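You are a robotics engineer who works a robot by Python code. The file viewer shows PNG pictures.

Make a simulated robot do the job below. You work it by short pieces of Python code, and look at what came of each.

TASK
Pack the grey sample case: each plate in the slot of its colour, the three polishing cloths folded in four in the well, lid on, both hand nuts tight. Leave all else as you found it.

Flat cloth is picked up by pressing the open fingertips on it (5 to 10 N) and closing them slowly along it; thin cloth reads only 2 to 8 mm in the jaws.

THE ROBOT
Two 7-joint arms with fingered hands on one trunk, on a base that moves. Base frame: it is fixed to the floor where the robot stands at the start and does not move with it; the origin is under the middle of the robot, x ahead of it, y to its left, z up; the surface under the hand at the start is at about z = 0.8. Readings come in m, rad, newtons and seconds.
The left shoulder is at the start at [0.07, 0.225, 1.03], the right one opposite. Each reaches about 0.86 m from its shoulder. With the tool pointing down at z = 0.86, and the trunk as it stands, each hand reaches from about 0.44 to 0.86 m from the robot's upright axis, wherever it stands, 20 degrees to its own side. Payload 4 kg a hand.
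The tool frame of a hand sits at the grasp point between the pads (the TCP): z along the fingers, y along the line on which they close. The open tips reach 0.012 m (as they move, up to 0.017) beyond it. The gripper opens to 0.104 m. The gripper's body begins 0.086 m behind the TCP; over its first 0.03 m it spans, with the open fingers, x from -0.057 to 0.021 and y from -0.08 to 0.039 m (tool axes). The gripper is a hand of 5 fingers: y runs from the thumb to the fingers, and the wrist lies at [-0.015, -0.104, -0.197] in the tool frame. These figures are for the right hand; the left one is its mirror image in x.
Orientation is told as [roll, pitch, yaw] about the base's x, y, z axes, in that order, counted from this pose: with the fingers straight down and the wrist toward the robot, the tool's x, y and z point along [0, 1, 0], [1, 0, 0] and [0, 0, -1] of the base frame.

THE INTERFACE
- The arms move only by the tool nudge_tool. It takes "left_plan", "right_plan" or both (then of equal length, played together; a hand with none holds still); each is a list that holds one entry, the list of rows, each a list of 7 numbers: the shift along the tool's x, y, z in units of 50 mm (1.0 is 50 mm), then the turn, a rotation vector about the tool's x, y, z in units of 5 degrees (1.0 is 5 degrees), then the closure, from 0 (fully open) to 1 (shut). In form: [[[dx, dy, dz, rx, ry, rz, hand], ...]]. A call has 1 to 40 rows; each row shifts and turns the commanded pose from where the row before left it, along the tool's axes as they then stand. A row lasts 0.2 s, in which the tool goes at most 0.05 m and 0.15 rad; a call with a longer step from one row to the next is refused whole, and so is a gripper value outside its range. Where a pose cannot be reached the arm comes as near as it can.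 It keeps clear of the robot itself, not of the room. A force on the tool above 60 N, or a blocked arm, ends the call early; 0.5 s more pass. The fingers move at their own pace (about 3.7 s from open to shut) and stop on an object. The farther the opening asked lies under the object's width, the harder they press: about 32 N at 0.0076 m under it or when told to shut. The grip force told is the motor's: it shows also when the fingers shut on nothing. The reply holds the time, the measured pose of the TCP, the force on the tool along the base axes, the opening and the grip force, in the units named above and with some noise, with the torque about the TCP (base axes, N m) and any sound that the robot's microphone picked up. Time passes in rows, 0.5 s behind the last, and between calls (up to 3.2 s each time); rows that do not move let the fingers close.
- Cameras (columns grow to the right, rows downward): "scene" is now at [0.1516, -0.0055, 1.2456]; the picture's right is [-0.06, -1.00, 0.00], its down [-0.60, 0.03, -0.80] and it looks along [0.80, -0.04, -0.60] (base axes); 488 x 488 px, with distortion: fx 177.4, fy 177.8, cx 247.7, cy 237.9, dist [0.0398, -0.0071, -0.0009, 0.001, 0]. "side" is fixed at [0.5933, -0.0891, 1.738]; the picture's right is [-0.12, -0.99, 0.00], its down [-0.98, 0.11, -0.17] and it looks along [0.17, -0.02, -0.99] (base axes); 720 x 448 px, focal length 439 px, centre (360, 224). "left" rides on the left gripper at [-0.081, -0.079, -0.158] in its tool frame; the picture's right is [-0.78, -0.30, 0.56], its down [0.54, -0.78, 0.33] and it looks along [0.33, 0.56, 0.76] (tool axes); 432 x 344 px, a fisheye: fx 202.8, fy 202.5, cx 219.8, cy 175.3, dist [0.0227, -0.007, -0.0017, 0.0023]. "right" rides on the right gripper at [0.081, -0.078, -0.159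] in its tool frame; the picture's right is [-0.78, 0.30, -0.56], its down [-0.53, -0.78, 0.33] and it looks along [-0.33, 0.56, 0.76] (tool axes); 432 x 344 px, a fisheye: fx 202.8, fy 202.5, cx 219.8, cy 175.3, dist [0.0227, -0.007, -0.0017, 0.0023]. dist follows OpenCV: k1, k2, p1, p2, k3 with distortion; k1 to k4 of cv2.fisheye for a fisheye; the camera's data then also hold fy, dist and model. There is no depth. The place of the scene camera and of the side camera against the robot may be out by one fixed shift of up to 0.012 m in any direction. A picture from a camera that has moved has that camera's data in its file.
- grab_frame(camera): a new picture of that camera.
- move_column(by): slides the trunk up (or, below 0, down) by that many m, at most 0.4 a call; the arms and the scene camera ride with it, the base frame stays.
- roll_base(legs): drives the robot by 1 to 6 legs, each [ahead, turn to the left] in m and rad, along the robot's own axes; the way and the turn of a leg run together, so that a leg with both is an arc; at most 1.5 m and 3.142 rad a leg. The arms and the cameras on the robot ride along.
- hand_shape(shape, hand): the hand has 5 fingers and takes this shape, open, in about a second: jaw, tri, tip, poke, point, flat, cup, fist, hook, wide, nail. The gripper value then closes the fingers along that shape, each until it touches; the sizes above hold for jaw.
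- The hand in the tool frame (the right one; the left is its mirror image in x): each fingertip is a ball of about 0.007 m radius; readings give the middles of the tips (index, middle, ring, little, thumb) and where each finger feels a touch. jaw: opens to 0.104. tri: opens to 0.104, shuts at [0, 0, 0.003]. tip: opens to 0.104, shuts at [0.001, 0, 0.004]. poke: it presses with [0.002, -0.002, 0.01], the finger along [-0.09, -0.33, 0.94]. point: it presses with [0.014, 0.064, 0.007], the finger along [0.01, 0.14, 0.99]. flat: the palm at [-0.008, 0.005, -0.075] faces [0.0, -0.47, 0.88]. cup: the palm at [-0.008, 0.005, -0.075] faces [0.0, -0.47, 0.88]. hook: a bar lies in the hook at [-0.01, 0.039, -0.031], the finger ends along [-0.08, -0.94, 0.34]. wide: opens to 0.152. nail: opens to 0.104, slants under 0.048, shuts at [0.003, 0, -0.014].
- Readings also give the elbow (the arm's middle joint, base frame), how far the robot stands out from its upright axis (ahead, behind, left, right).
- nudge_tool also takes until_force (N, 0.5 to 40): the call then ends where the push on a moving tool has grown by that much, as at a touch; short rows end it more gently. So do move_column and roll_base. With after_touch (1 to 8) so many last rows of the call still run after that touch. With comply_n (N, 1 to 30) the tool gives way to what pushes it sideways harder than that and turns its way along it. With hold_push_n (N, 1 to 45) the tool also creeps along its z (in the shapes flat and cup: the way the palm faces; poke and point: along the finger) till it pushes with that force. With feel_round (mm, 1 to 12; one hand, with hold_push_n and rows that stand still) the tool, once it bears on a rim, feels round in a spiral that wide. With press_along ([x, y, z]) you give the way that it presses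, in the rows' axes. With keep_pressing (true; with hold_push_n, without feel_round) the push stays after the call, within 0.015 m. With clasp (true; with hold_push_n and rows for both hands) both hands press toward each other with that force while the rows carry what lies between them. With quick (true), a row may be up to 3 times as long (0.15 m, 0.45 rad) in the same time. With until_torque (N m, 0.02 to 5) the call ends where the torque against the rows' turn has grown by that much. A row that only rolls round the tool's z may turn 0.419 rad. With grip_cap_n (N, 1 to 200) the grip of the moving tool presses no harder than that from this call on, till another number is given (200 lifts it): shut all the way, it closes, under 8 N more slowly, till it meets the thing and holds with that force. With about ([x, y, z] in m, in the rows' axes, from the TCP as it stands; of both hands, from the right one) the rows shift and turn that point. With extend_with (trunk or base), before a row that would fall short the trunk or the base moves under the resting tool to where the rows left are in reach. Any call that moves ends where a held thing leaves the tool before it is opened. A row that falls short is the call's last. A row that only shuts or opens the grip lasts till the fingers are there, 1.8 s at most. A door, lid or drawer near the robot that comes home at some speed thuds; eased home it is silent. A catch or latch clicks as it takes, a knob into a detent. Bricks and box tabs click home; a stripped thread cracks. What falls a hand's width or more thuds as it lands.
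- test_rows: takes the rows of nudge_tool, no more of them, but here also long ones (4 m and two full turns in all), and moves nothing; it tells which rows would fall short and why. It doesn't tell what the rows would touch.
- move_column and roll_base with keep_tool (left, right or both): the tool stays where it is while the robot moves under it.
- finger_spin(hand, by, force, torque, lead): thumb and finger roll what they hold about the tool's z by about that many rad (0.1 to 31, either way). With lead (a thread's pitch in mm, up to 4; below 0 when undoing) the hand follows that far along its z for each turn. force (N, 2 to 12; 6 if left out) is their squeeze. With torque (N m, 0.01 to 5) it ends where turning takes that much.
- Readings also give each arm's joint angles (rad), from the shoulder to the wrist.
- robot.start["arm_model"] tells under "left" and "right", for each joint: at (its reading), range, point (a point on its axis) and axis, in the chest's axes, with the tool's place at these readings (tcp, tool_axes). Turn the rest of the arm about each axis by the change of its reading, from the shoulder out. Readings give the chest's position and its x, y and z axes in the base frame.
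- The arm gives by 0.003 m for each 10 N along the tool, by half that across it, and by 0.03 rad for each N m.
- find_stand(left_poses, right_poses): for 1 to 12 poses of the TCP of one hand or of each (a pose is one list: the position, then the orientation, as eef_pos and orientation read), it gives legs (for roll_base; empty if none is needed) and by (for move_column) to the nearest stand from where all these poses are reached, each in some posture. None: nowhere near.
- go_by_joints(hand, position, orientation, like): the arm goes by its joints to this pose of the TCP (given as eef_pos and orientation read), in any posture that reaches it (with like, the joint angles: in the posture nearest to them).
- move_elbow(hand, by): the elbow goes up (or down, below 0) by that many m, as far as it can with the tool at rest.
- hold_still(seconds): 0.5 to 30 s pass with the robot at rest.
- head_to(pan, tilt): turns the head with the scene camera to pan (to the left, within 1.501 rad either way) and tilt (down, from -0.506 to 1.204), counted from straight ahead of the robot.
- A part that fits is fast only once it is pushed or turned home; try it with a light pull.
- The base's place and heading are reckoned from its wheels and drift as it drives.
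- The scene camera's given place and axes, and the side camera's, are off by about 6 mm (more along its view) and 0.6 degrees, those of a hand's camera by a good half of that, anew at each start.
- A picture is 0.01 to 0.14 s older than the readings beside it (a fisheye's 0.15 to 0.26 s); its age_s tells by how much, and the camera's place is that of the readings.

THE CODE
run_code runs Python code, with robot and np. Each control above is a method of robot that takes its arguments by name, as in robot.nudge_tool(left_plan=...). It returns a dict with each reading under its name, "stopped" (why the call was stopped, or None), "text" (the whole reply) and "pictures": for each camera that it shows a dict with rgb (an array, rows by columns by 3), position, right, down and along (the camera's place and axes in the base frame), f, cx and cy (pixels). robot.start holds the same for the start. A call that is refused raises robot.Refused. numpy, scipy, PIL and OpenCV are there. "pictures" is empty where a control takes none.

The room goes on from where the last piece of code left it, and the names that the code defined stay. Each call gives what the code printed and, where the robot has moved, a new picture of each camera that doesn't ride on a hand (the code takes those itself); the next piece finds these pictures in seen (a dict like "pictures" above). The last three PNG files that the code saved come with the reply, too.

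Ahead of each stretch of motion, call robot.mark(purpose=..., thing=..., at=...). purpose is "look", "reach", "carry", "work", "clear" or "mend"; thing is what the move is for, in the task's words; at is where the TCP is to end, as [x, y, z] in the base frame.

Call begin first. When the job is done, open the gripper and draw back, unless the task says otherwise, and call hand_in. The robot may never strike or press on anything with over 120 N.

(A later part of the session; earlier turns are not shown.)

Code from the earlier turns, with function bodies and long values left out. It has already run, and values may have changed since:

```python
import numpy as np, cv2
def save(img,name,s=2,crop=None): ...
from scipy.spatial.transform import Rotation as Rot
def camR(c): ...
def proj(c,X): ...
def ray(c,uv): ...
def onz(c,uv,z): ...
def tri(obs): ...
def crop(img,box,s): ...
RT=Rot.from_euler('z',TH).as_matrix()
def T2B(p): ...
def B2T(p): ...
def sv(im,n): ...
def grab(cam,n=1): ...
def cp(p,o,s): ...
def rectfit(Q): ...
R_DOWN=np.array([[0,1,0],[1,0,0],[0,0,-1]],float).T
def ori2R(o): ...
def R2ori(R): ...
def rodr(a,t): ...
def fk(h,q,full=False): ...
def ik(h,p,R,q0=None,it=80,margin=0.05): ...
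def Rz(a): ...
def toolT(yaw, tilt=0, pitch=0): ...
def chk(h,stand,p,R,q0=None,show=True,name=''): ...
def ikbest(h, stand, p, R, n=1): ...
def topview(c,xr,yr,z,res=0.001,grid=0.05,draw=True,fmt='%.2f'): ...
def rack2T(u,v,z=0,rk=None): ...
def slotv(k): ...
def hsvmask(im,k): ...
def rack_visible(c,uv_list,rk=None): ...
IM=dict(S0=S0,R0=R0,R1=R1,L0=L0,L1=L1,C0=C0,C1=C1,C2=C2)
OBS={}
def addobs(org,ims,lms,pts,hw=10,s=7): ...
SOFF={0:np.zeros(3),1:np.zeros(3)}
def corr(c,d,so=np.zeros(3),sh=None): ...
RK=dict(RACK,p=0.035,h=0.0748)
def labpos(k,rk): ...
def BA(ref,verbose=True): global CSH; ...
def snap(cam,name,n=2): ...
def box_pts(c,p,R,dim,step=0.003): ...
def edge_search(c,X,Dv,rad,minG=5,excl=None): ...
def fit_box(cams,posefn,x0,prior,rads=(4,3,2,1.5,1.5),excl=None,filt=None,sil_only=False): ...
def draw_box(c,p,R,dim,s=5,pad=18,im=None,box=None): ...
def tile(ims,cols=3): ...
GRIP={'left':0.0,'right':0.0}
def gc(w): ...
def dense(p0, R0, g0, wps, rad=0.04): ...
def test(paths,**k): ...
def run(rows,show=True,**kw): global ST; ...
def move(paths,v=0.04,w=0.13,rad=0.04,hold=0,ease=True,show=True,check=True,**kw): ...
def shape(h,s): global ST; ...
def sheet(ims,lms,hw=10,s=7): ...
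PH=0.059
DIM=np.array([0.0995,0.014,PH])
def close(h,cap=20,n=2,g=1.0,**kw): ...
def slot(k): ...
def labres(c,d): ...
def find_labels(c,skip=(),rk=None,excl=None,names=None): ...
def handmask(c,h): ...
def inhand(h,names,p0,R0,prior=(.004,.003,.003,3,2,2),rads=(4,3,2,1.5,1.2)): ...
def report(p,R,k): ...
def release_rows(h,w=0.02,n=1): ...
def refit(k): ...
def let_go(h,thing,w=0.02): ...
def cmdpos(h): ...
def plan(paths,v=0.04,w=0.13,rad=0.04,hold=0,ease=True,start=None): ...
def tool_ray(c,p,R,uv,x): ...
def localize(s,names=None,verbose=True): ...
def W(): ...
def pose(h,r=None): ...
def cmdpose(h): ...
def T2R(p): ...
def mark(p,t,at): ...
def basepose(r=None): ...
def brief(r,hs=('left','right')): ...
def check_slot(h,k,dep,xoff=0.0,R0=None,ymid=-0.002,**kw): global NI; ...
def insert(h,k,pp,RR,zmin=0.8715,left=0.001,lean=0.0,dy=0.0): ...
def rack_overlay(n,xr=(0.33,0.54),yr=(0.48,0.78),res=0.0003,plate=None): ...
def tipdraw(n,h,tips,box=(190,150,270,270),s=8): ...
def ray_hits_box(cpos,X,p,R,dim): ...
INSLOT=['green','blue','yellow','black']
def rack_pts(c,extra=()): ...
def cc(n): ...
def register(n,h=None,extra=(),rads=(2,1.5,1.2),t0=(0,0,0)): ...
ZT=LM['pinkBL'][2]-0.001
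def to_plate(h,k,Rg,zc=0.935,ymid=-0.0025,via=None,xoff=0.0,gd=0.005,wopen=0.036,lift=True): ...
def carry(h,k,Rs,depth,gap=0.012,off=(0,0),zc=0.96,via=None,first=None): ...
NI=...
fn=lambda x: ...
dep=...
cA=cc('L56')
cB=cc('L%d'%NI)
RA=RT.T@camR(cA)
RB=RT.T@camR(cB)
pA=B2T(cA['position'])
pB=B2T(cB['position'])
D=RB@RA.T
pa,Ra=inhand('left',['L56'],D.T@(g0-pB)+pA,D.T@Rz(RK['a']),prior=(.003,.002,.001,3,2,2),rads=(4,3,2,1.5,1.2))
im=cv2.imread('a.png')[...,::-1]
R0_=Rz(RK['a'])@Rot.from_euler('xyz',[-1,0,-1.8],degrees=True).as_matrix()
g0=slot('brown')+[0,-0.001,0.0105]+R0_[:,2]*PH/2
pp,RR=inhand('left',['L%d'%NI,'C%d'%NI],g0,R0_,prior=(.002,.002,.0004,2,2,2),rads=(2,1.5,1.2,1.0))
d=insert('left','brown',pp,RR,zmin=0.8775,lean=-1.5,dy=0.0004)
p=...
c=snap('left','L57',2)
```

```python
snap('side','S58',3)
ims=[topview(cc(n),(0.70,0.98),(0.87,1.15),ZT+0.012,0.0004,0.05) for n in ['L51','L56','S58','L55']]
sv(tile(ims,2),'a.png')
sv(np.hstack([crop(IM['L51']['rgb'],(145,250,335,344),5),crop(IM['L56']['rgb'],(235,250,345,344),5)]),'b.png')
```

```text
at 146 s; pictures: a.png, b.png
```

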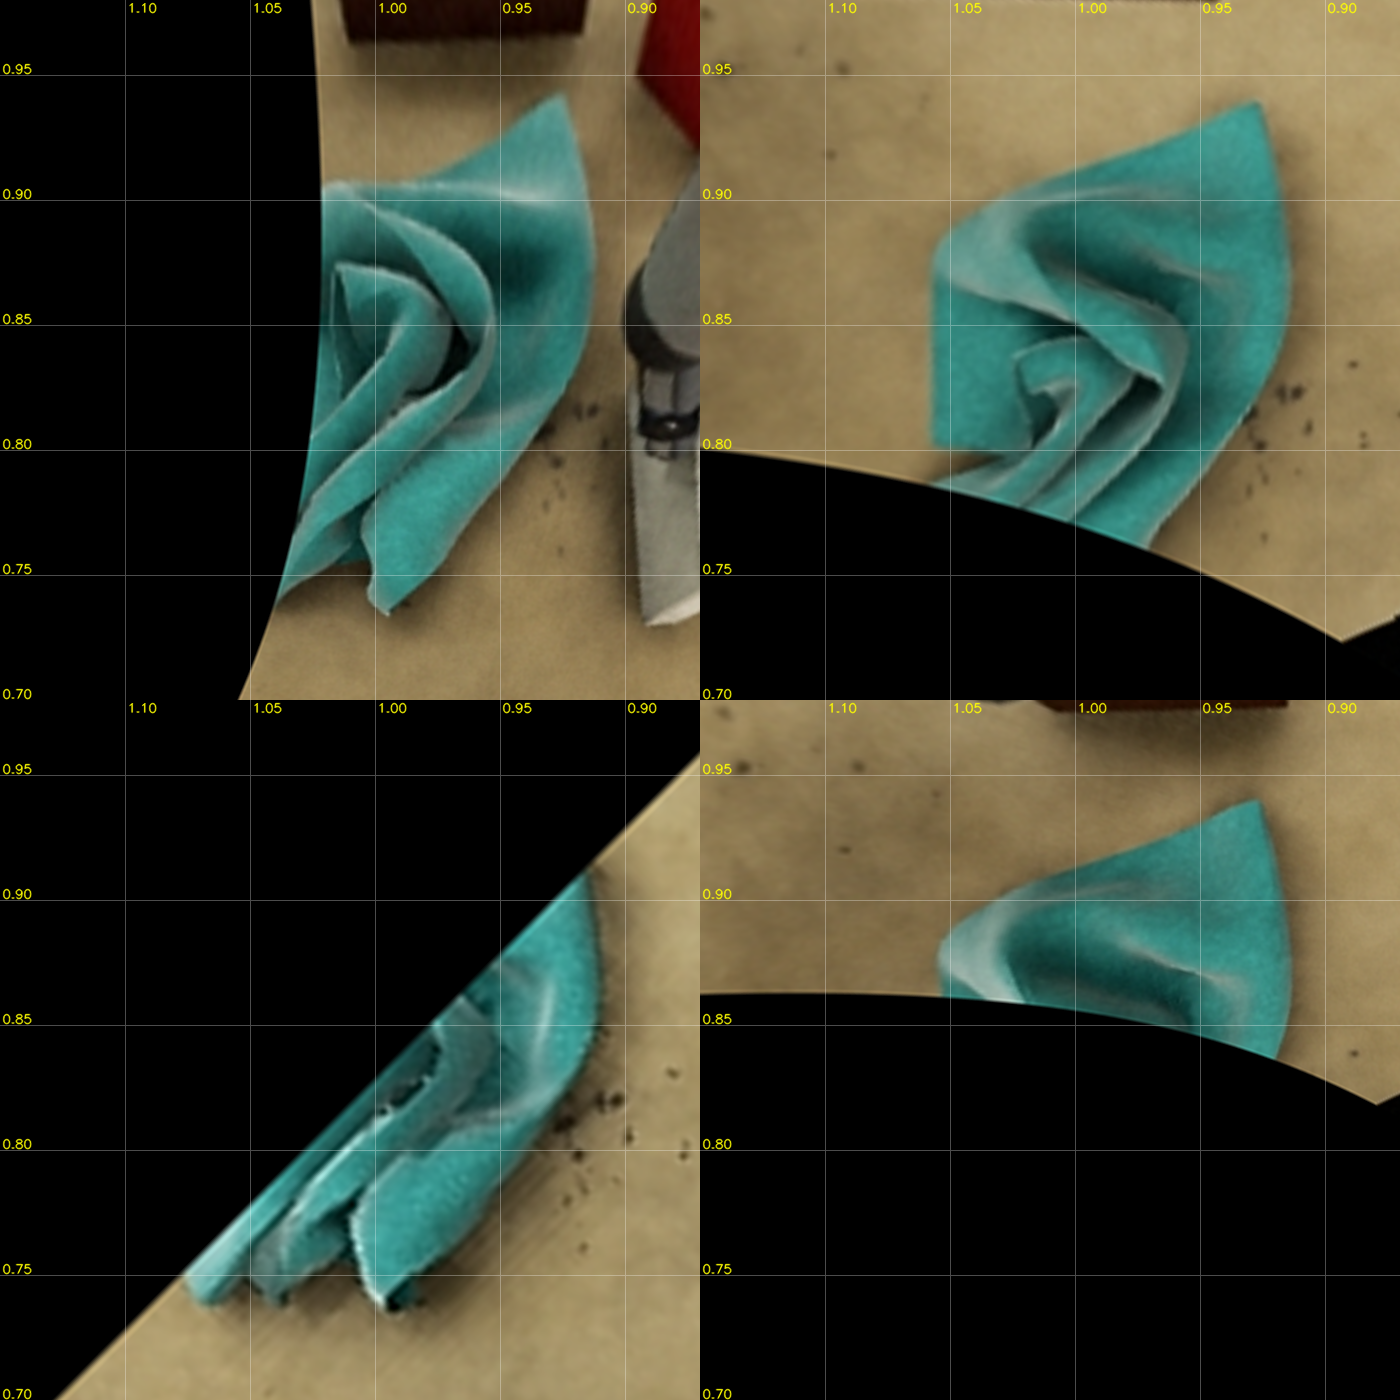

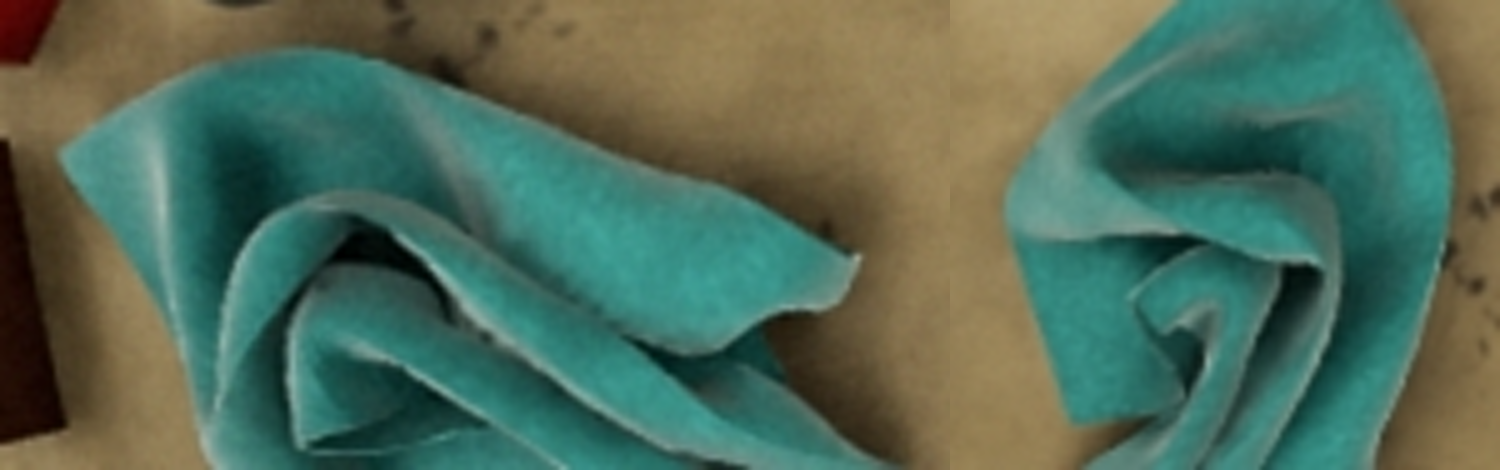

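```python
for st in [(-0.134,0.982,2,1.03),(-0.134,0.982,2,1.10),(-0.10,0.982,2,1.12),(-0.17,0.982,2,1.05)]:
    o=[]
    for h,y in (('left',1.14),('right',0.91)):
        o.append([ikbest(h,st,[0.60,y,0.815],toolT(0))[1],ikbest(h,st,[0.47,y,0.94],toolT(0,0,-20))[1],ikbest(h,st,[0.34,y+0.02,0.825],toolT(0,0,-20))[1],ikbest(h,st,[0.34,y+0.02,0.825],toolT(0,0,-45))[1]])
    o.append([ikbest('left',st,[0.40,1.17,0.815],toolT(-90))[1],ikbest('left',st,[0.40,0.92,0.83],toolT(-90,0,30))[1],ikbest('right',st,[0.40,0.91,0.815],toolT(90))[1],ikbest('right',st,[0.40,1.17,0.83],toolT(90,0,30))[1],ikbest('right',st,[0.43,0.42,0.84],toolT(-90))[1],ikbest('right',st,[0.43,0.33,0.95],toolT(-90))[1],ikbest('right',st,[0.38,0.375,0.84],toolT(0))[1],ikbest('right',st,[0.49,0.375,0.96],toolT(0))[1]])
    print(st,o)
```

```text
(-0.134, 0.982, 2, 1.03) [[0.45, 0.45, 0.05, 0], [0.45, 0.45, 0.15, 0.05], [0.45, 0.25, 0.45, 0, 0.35, 0.35, 0.45, 0.45]]
(-0.134, 0.982, 2, 1.1) [[0.45, 0.45, 0.05, 0.15], [0.45, 0.45, 0.15, 0.25], [0.45, 0.25, 0.45, 0, 0.45, 0.45, 0.45, 0.45]]
(-0.1, 0.982, 2, 1.12) [[0.45, 0.35, 0.05, 0.15], [0.45, 0.35, 0.15, 0.25], [0.45, 0.35, 0.45, 0.05, 0.45, 0.45, 0.45, 0.45]]
(-0.17, 0.982, 2, 1.05) [[0.45, 0.45, 0.15, 0.15], [0.45, 0.45, 0.25, 0.25], [0.45, 0.25, 0.45, 0, 0.45, 0.45, 0.45, 0.45]]
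at 146 s; pictures: none, as the robot has not moved
```

```python
p,R=pose('left'); mark('clear','brown plate',p+[0,0,0.08])
ST=robot.move_column(by=0.08); brief(ST)
b=basepose(); mark('reach','purple polishing cloth',[0.5,1.09,0.958])
ST=robot.roll_base(legs=[[0,np.radians(29-b[2])],[-0.187,np.radians(-28)]])
CUR=4; SOFF[4]=SOFF[3].copy(); brief(ST)
ST=robot.head_to(pan=0.0,tilt=0.72)
c=snap('scene','C70',3); save(c['rgb'],'a.png',2.5); c=snap('left','L70',3); save(c['rgb'],'l.png',2); c=snap('right','R70',3); save(c['rgb'],'r.png',2)
```

```text
t 147.7 stopped: None base [  0.0287   1.0286 -60.1215] chest z 1.1024
left T [0.4288 0.5052 0.9561] oriT [ -0.1  -6.  -88.8] F_T [ 0.2 -1.2  0.5] M [-0.   -0.04  0.14] open 0.0173 grip 0.0 q [ 1.35  0.55 -1.12  1.54  1.06 -1.2   0.42] elb [0.53 0.89 1.05]
right T [0.095  0.4951 1.0795] oriT [ -0.1   0.1 -53.4] F_T [ 3.6 -2.3 -1.6] M [0.09 0.17 0.01] open 0.0398 grip 0.1 q [ 1.53  0.89 -0.91  2.05  1.28 -1.78  0.89] elb [-0.25  0.54  1.11]
t 153.9 stopped: None base [-0.1422  0.976   1.758 ] chest z 1.1023
left T [0.5041 1.0844 0.9566] oriT [ -0.1  -6.  -26.9] F_T [-0.  -0.4  1.7] M [ 0.12 -0.08  0.13] open 0.0173 grip 0.0 q [ 1.35  0.55 -1.12  1.54  1.06 -1.2   0.42] elb [0.19 1.36 1.05]
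right T [0.3555 0.7853 1.0803] oriT [-0.1  0.1  8.5] F_T [1.7 1.2 0.2] M [ 0.07 -0.04 -0.06] open 0.0398 grip 0.0 q [ 1.53  0.89 -0.9   2.05  1.28 -1.78  0.89] elb [0.14 0.5  1.11]
at 155 s; pictures: scene, side, a.png, l.png, r.png
```

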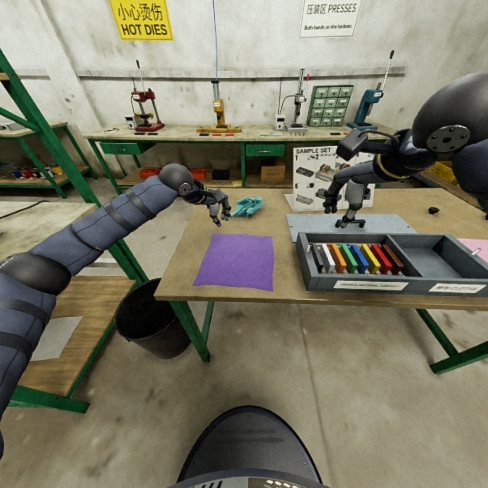

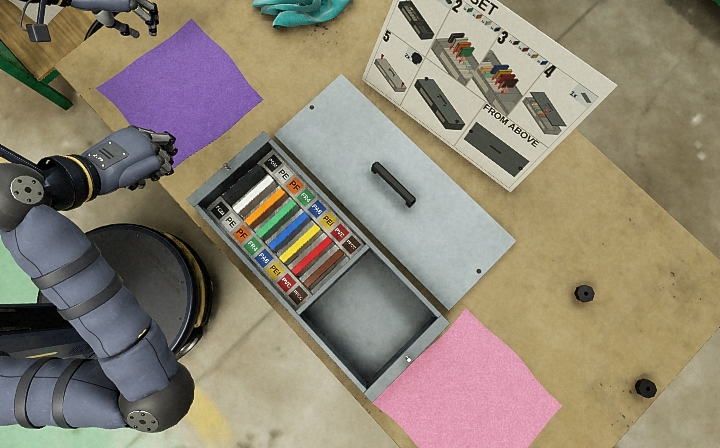

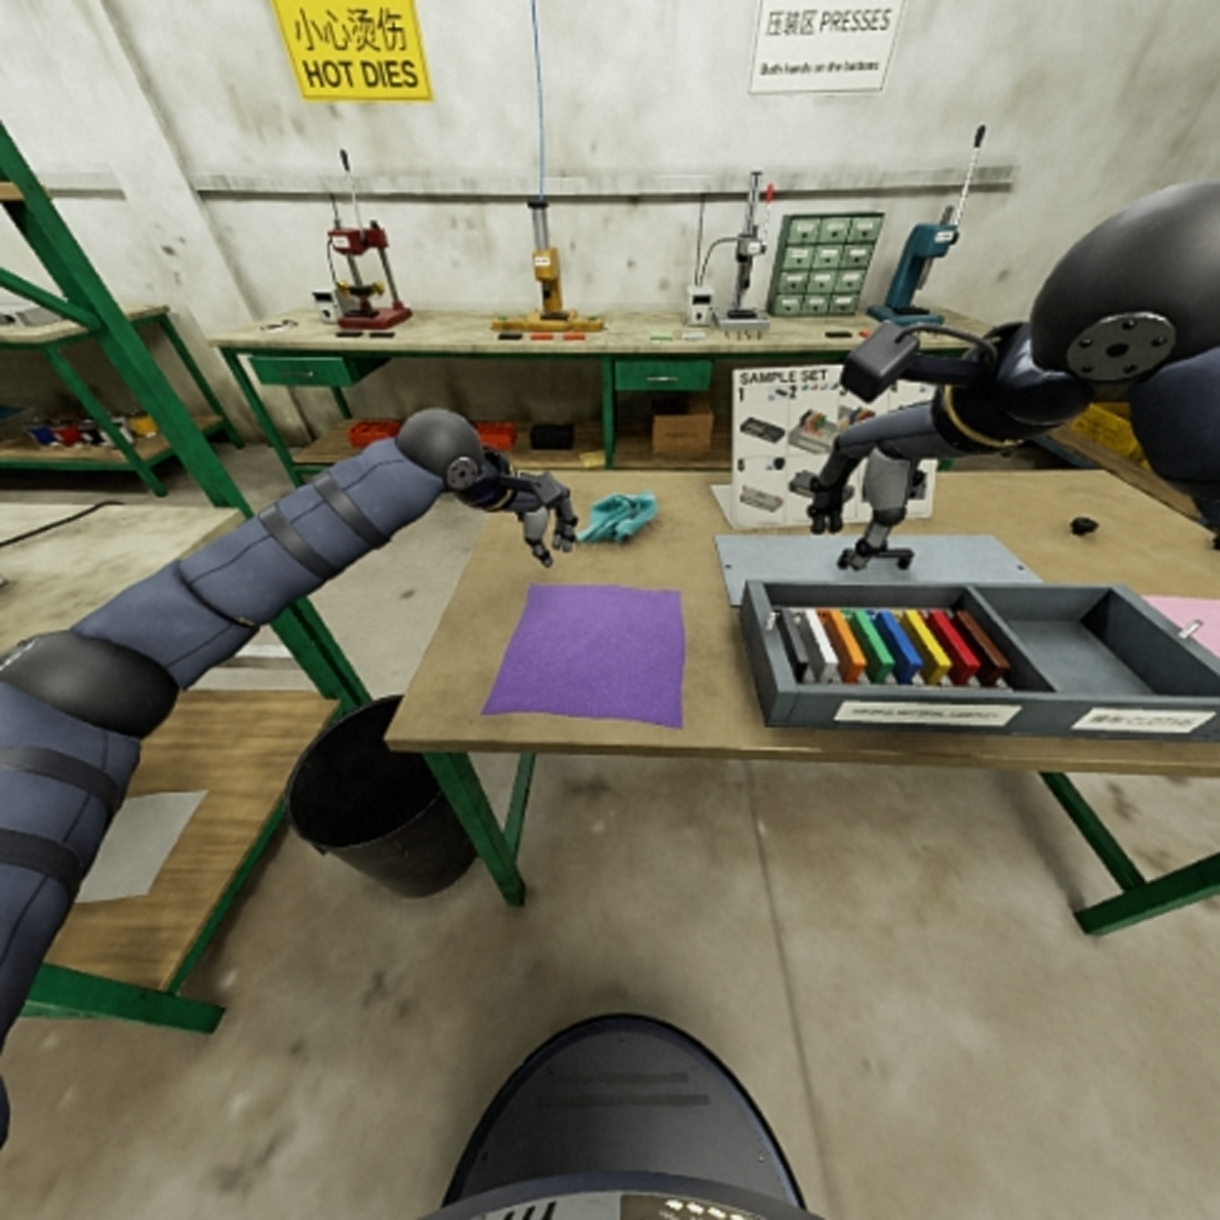

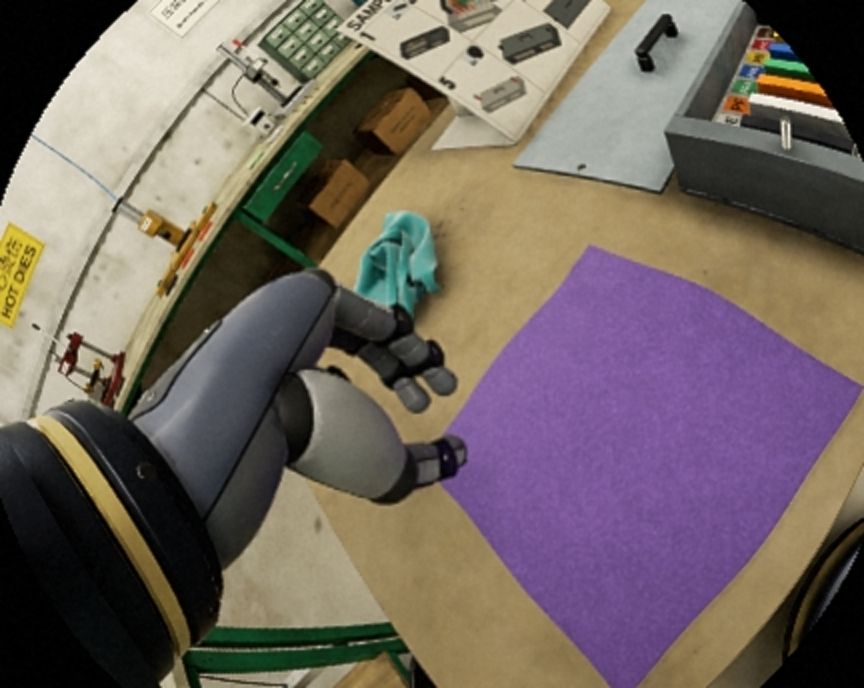

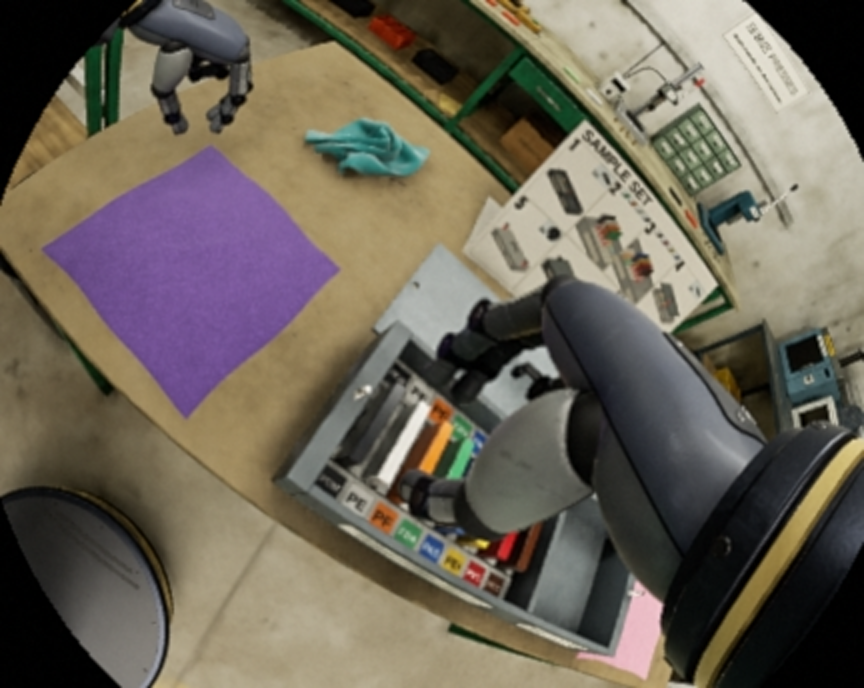

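```python
OBS['R70']={k:np.array(v)/2 for k,v in dict(purFL=(43,249),purFR=(186,418),purBL=(212,146),purBR=(340,268),holeL=(417,284),lidBL=(440,244),cBL=(396,320)).items()}
OBS['L70']={k:np.array(v)/2 for k,v in dict(purBR=(590,245),holeL=(581,167),lidBL=(513,165),studL=(785,117)).items()}
OBS['C70']={k:np.array(v)/2.5 for k,v in dict(purFL=(481,714),purFR=(682,728),purBL=(530,583),purBR=(681,591),holeL=(727,567),holeR=(1021,567),lidBL=(716,535)).items()}
localize(4); brief(ST)
ims=[topview(cc(n),(0.28,0.66),(0.82,1.24),ZT+0.001,0.0006,0.05) for n in ['R70','L70','C70','S0']]
sv(tile(ims,2),'a.png')
```

```text
soff [ 0.0159 -0.0054  0.0064] rms px 0.52 18
t 155.4 stopped: None base [-0.1441  0.9784  1.1449] chest z 1.1023
left T [0.503  1.0798 0.9569] oriT [ -0.1  -6.  -27.5] F_T [-0.2 -0.2  2. ] M [ 0.15 -0.04  0.13] open 0.0173 grip 0.0 q [ 1.35  0.55 -1.12  1.54  1.06 -1.2   0.42] elb [0.19 1.36 1.05]
right T [0.3511 0.7821 1.0805] oriT [-0.1  0.1  7.8] F_T [1.5 2.  0.2] M [-0.1  -0.05 -0.04] open 0.0398 grip 0.0 q [ 1.53  0.89 -0.9   2.05  1.28 -1.78  0.89] elb [0.14 0.5  1.11]
at 155 s; pictures: a.png
```

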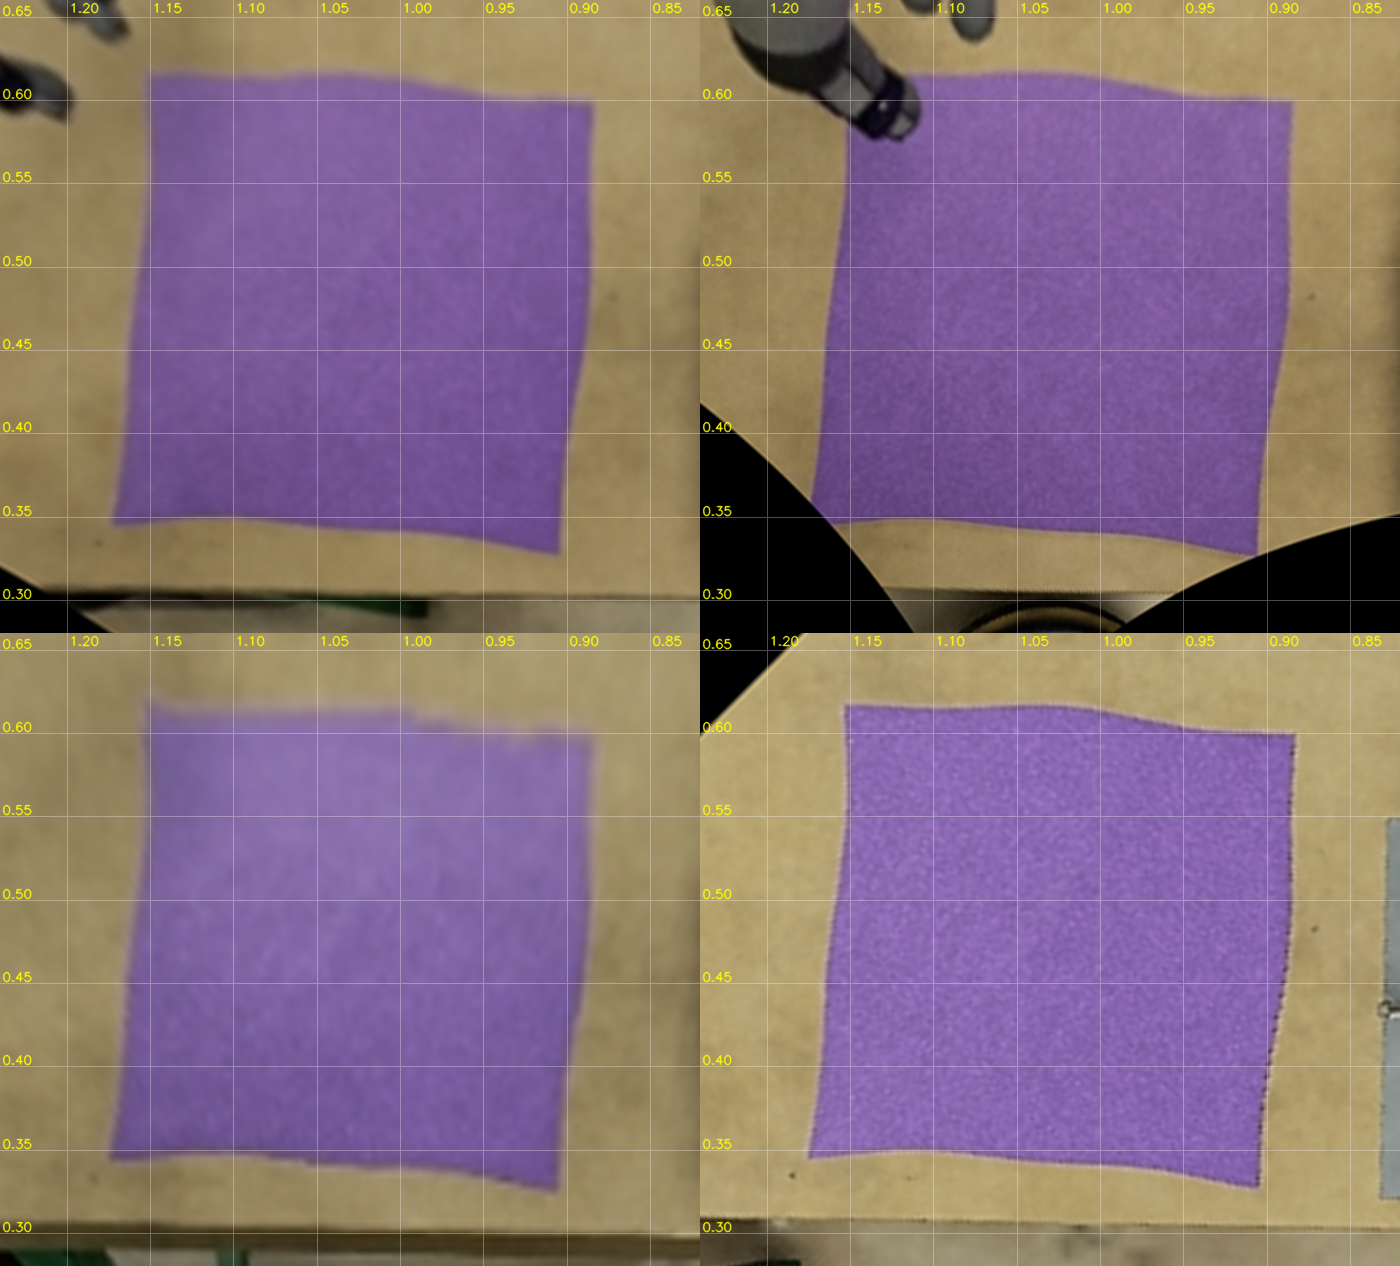

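```python
def v3(a,z): return np.array([a[0],a[1],z])
CB=dict(BL=np.array([0.617,1.153]),BR=np.array([0.600,0.884]),FL=np.array([0.345,1.175]),FR=np.array([0.327,0.905]))
ca=-4.3; ex=Rz(ca)[:2,0]; ey=Rz(ca)[:2,1]
gL=CB['BL']-0.032*ex-0.024*ey; gR=CB['BR']-0.032*ex+0.024*ey
RL=toolT(ca-10,0,-1.4); RRt=toolT(ca+10,0,-1.4); ZC=0.821
paths={'left':[(v3(gL,0.90)-[0.01,0,0],RL,gc(0.04)),(v3(gL,ZC),RL,gc(0.04))],'right':[(v3(gR,0.91)-[0.01,0,0],RRt,gc(0.04)),(v3(gR,ZC),RRt,gc(0.04))]}
if test(paths):
    mark('reach','purple polishing cloth',v3(gR,ZC)); move(paths,hold=1)
    c=snap('left','L71',2); d=snap('right','R71',2); sv(np.hstack([crop(c['rgb'],(130,100,400,344),3),crop(d['rgb'],(40,100,310,344),3)]),'a.png')
```

```text
12 rows; every row is in reach
t 158.3 stopped: None base [-0.1441  0.9784  1.1449] chest z 1.1024
left T [0.5827 1.1315 0.8204] oriT [  0.   -1.4 -14.4] F_T [ 1.  -1.  -0.5] M [ 0.14 -0.02  0.28] open 0.0385 grip 0.0 q [ 1.22  0.4  -1.16  1.07  0.93 -1.    0.38] elb [0.2  1.31 1.  ]
right T [0.5706 0.9106 0.8205] oriT [-0.1 -1.3  5.6] F_T [1.  0.2 0.1] M [0.03 0.   0.01] open 0.0398 grip 0.0 q [ 1.24  0.32 -1.25  1.15  0.74 -1.13  0.78] elb [0.22 0.67 1.  ]
at 158 s; pictures: scene, side, a.png
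```

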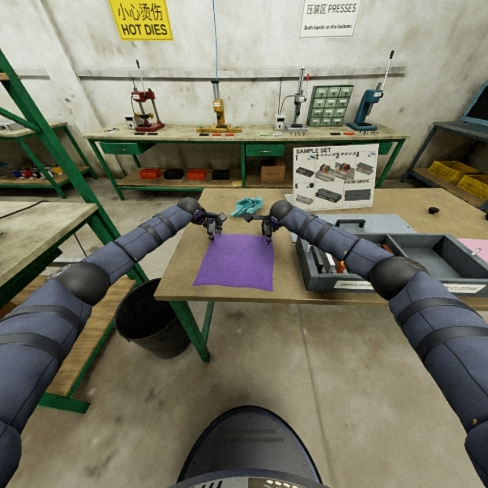

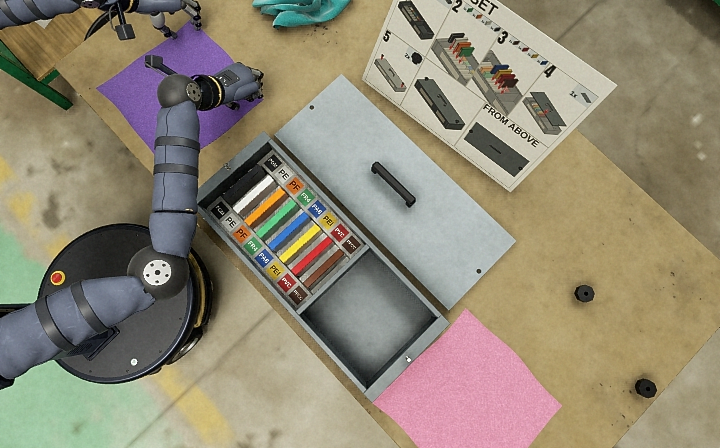

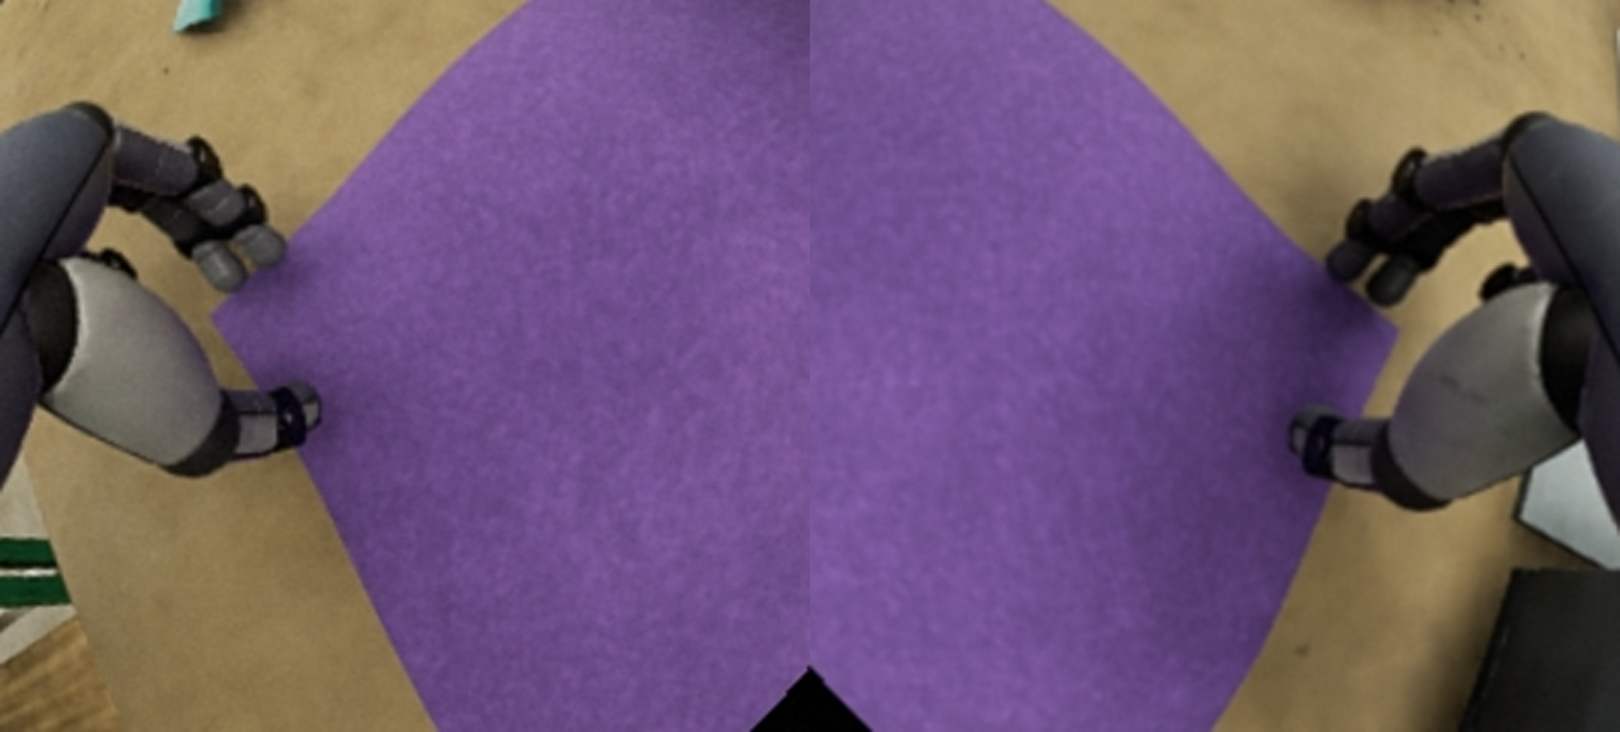

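```python
def pinch(hs,thing,push=6,npre=5,nclose=9,cap=25):
    rows={}
    for h in hs:
        g0=GRIP[h]; rows[h]=[[0,0,0,0,0,0,g0]]*npre+[[0,0,0,0,0,0,float(g0+(1-g0)*(i+1)/nclose)] for i in range(nclose)]+[[0,0,0,0,0,0,1.0]]
    mark('work',thing,pose(hs[-1])[0]-[0,0,0.004]); run(rows,hold_push_n=push,grip_cap_n=cap)
def handpics(tag,s=3):
    c=snap('left','L'+tag,2); d=snap('right','R'+tag,2); sv(np.hstack([crop(c['rgb'],(130,100,400,344),s),crop(d['rgb'],(40,100,310,344),s)]),'a.png')
pinch(['left','right'],'purple polishing cloth'); handpics('72')
print(ST['left_fingertips'],ST['right_fingertips'])
```

```text
t 164.4 stopped: None base [-0.1441  0.9784  1.1449] chest z 1.1024
left T [0.5828 1.131  0.8114] oriT [ -0.1  -1.7 -14.4] F_T [ 0.4 -2.2  5.5] M [ 0.08 -0.04  0.19] open 0.0056 grip 25.6 q [ 1.2   0.4  -1.16  1.06  0.92 -0.98  0.37] elb [0.2  1.31 1.  ]
right T [0.5702 0.9103 0.8113] oriT [ 0.  -1.8  5.4] F_T [2.1 1.3 6.3] M [-0.12 -0.19 -0.04] open 0.0053 grip 25.0 q [ 1.22  0.31 -1.25  1.14  0.72 -1.11  0.79] elb [0.22 0.67 1.  ]
  > left_mean force: [-0.25, -1.03, 4.82]
  > right_mean force: [2.44, -0.12, 4.95]
[[-0.0085, 0.0108, 0.0031], [0.0102, 0.0037, 0.001], [0.0247, -0.0058, -0.0641], [0.0373, -0.0062, -0.0707], [-0.0007, -0.0015, -0.0003]] [[0.0098, 0.0092, 0.0033], [-0.0068, 0.0067, 0.0012], [-0.0254, -0.0046, -0.0642], [-0.0368, -0.0068, -0.07], [0.0013, -0.0046, 0.0014]]
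at 164 s; pictures: scene, side, a.png
```

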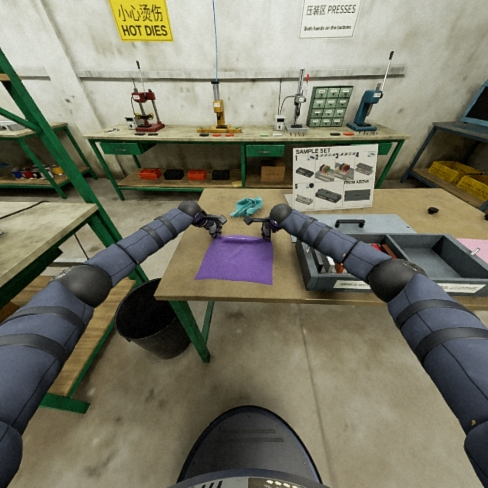

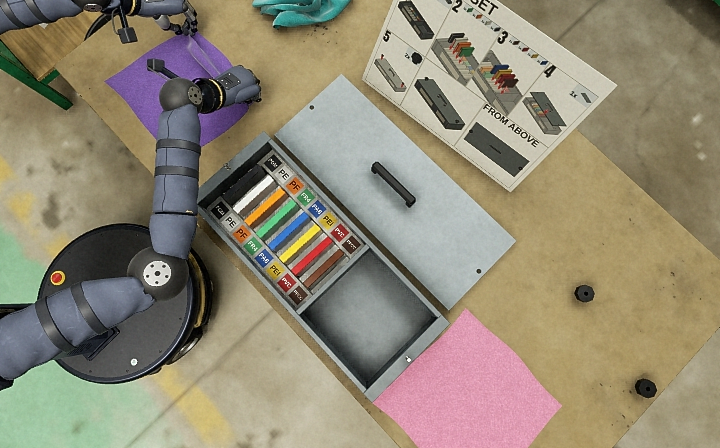

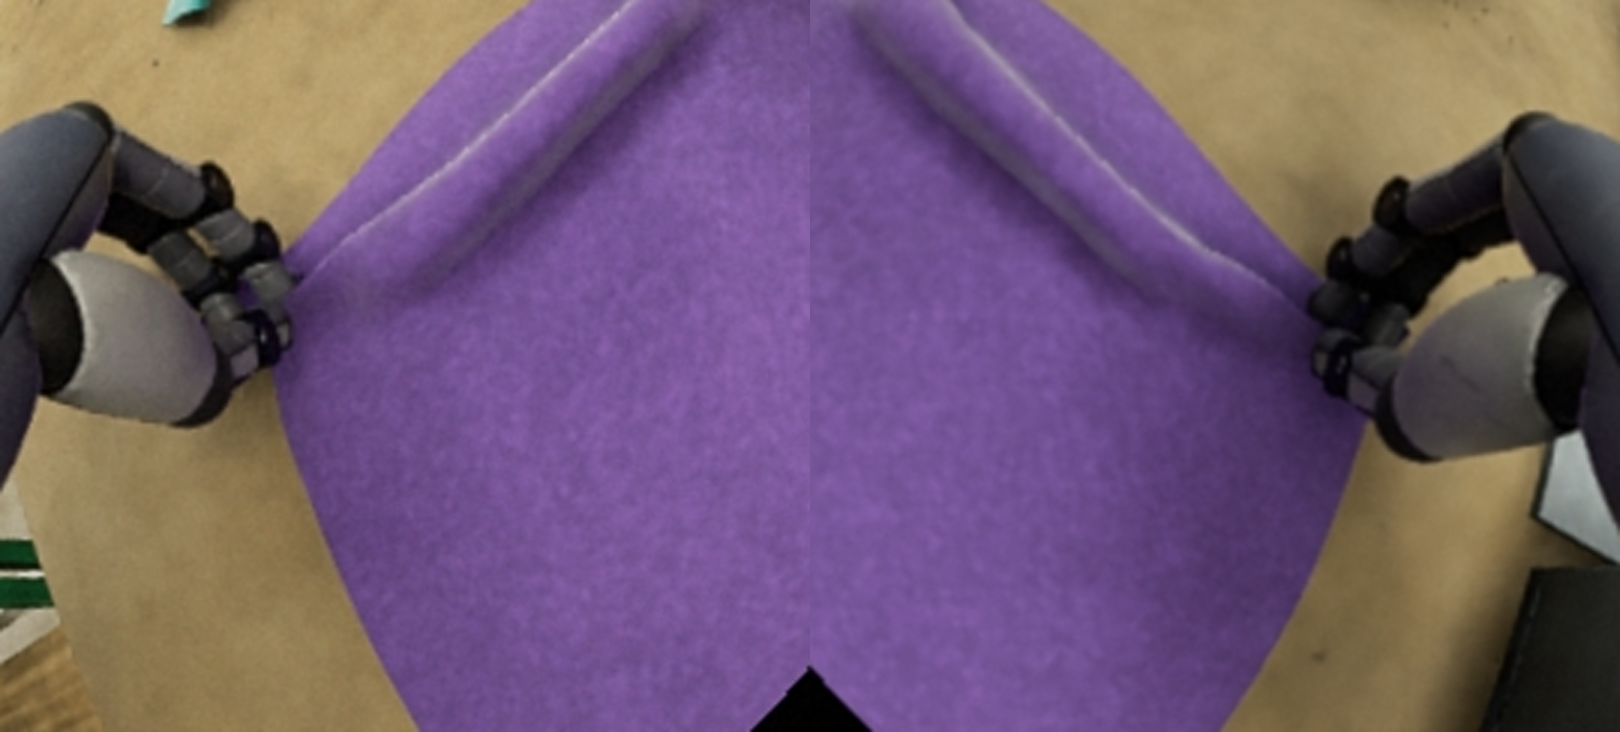

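```python
snap('scene','C72',2); snap('side','S72',2)
pl,pr=pose('left')[0],pose('right')[0]; e3=np.r_[ex,0]
def Rp(yaw,pitch): return Rz(ca)@Rot.from_euler('y',pitch,degrees=True).as_matrix()@Rz(yaw)@R_DOWN   # pitch about the fold line
paths={'left':[(pl+[0,0,0.035]-0.008*e3,Rp(-10,-5)),(pl+[0,0,0.088]-0.075*e3,Rp(-10,-20))],'right':[(pr+[0,0,0.035]-0.008*e3,Rp(10,-5)),(pr+[0,0,0.088]-0.075*e3,Rp(10,-20))]}
print(np.degrees(R2ori(Rp(10,-20))),np.degrees(R2ori(toolT(10,0,-20))))
mark('work','purple polishing cloth',pr+[-0.075,0,0.088]); move(paths,v=0.018,w=0.06,hold=1)
c=snap('left','L73',2); d=snap('right','R73',2); snap('scene','C73',2); snap('side','S73',2)
sv(np.hstack([crop(c['rgb'],(0,0,432,344),2),crop(d['rgb'],(0,0,432,344),2)]),'a.png')
sv(tile([topview(cc(n),(0.28,0.66),(0.82,1.24),ZT+0.001,0.0006,0.05) for n in ['C72','C73','S73']]+[crop(IM['C73']['rgb'],(170,190,300,310),5)],2),'b.png')
```

```text
[ -3.6164 -19.6835   6.3276] [  0. -20.  10.]
t 166.6 stopped: None base [-0.144   0.9784  1.1449] chest z 1.1032
left T [0.5082 1.1367 0.8989] oriT [  3.8 -19.7 -14.8] F_T [-0.1 -0.8  1.2] M [0.22 0.03 0.24] open 0.0021 grip 24.1 q [ 1.09  0.71 -1.09  1.77  0.55 -1.05  0.77] elb [0.14 1.4  0.99]
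right T [0.4958 0.9163 0.8992] oriT [ -3.5 -19.6   6.1] F_T [ 1.6  1.2 -0.4] M [-0.1   0.05 -0.15] open 0.0025 grip 25.1 q [ 1.2   0.52 -1.27  1.79  0.37 -1.34  1.13] elb [0.2  0.61 1.  ]
at 167 s; pictures: scene, side, a.png, b.png
```

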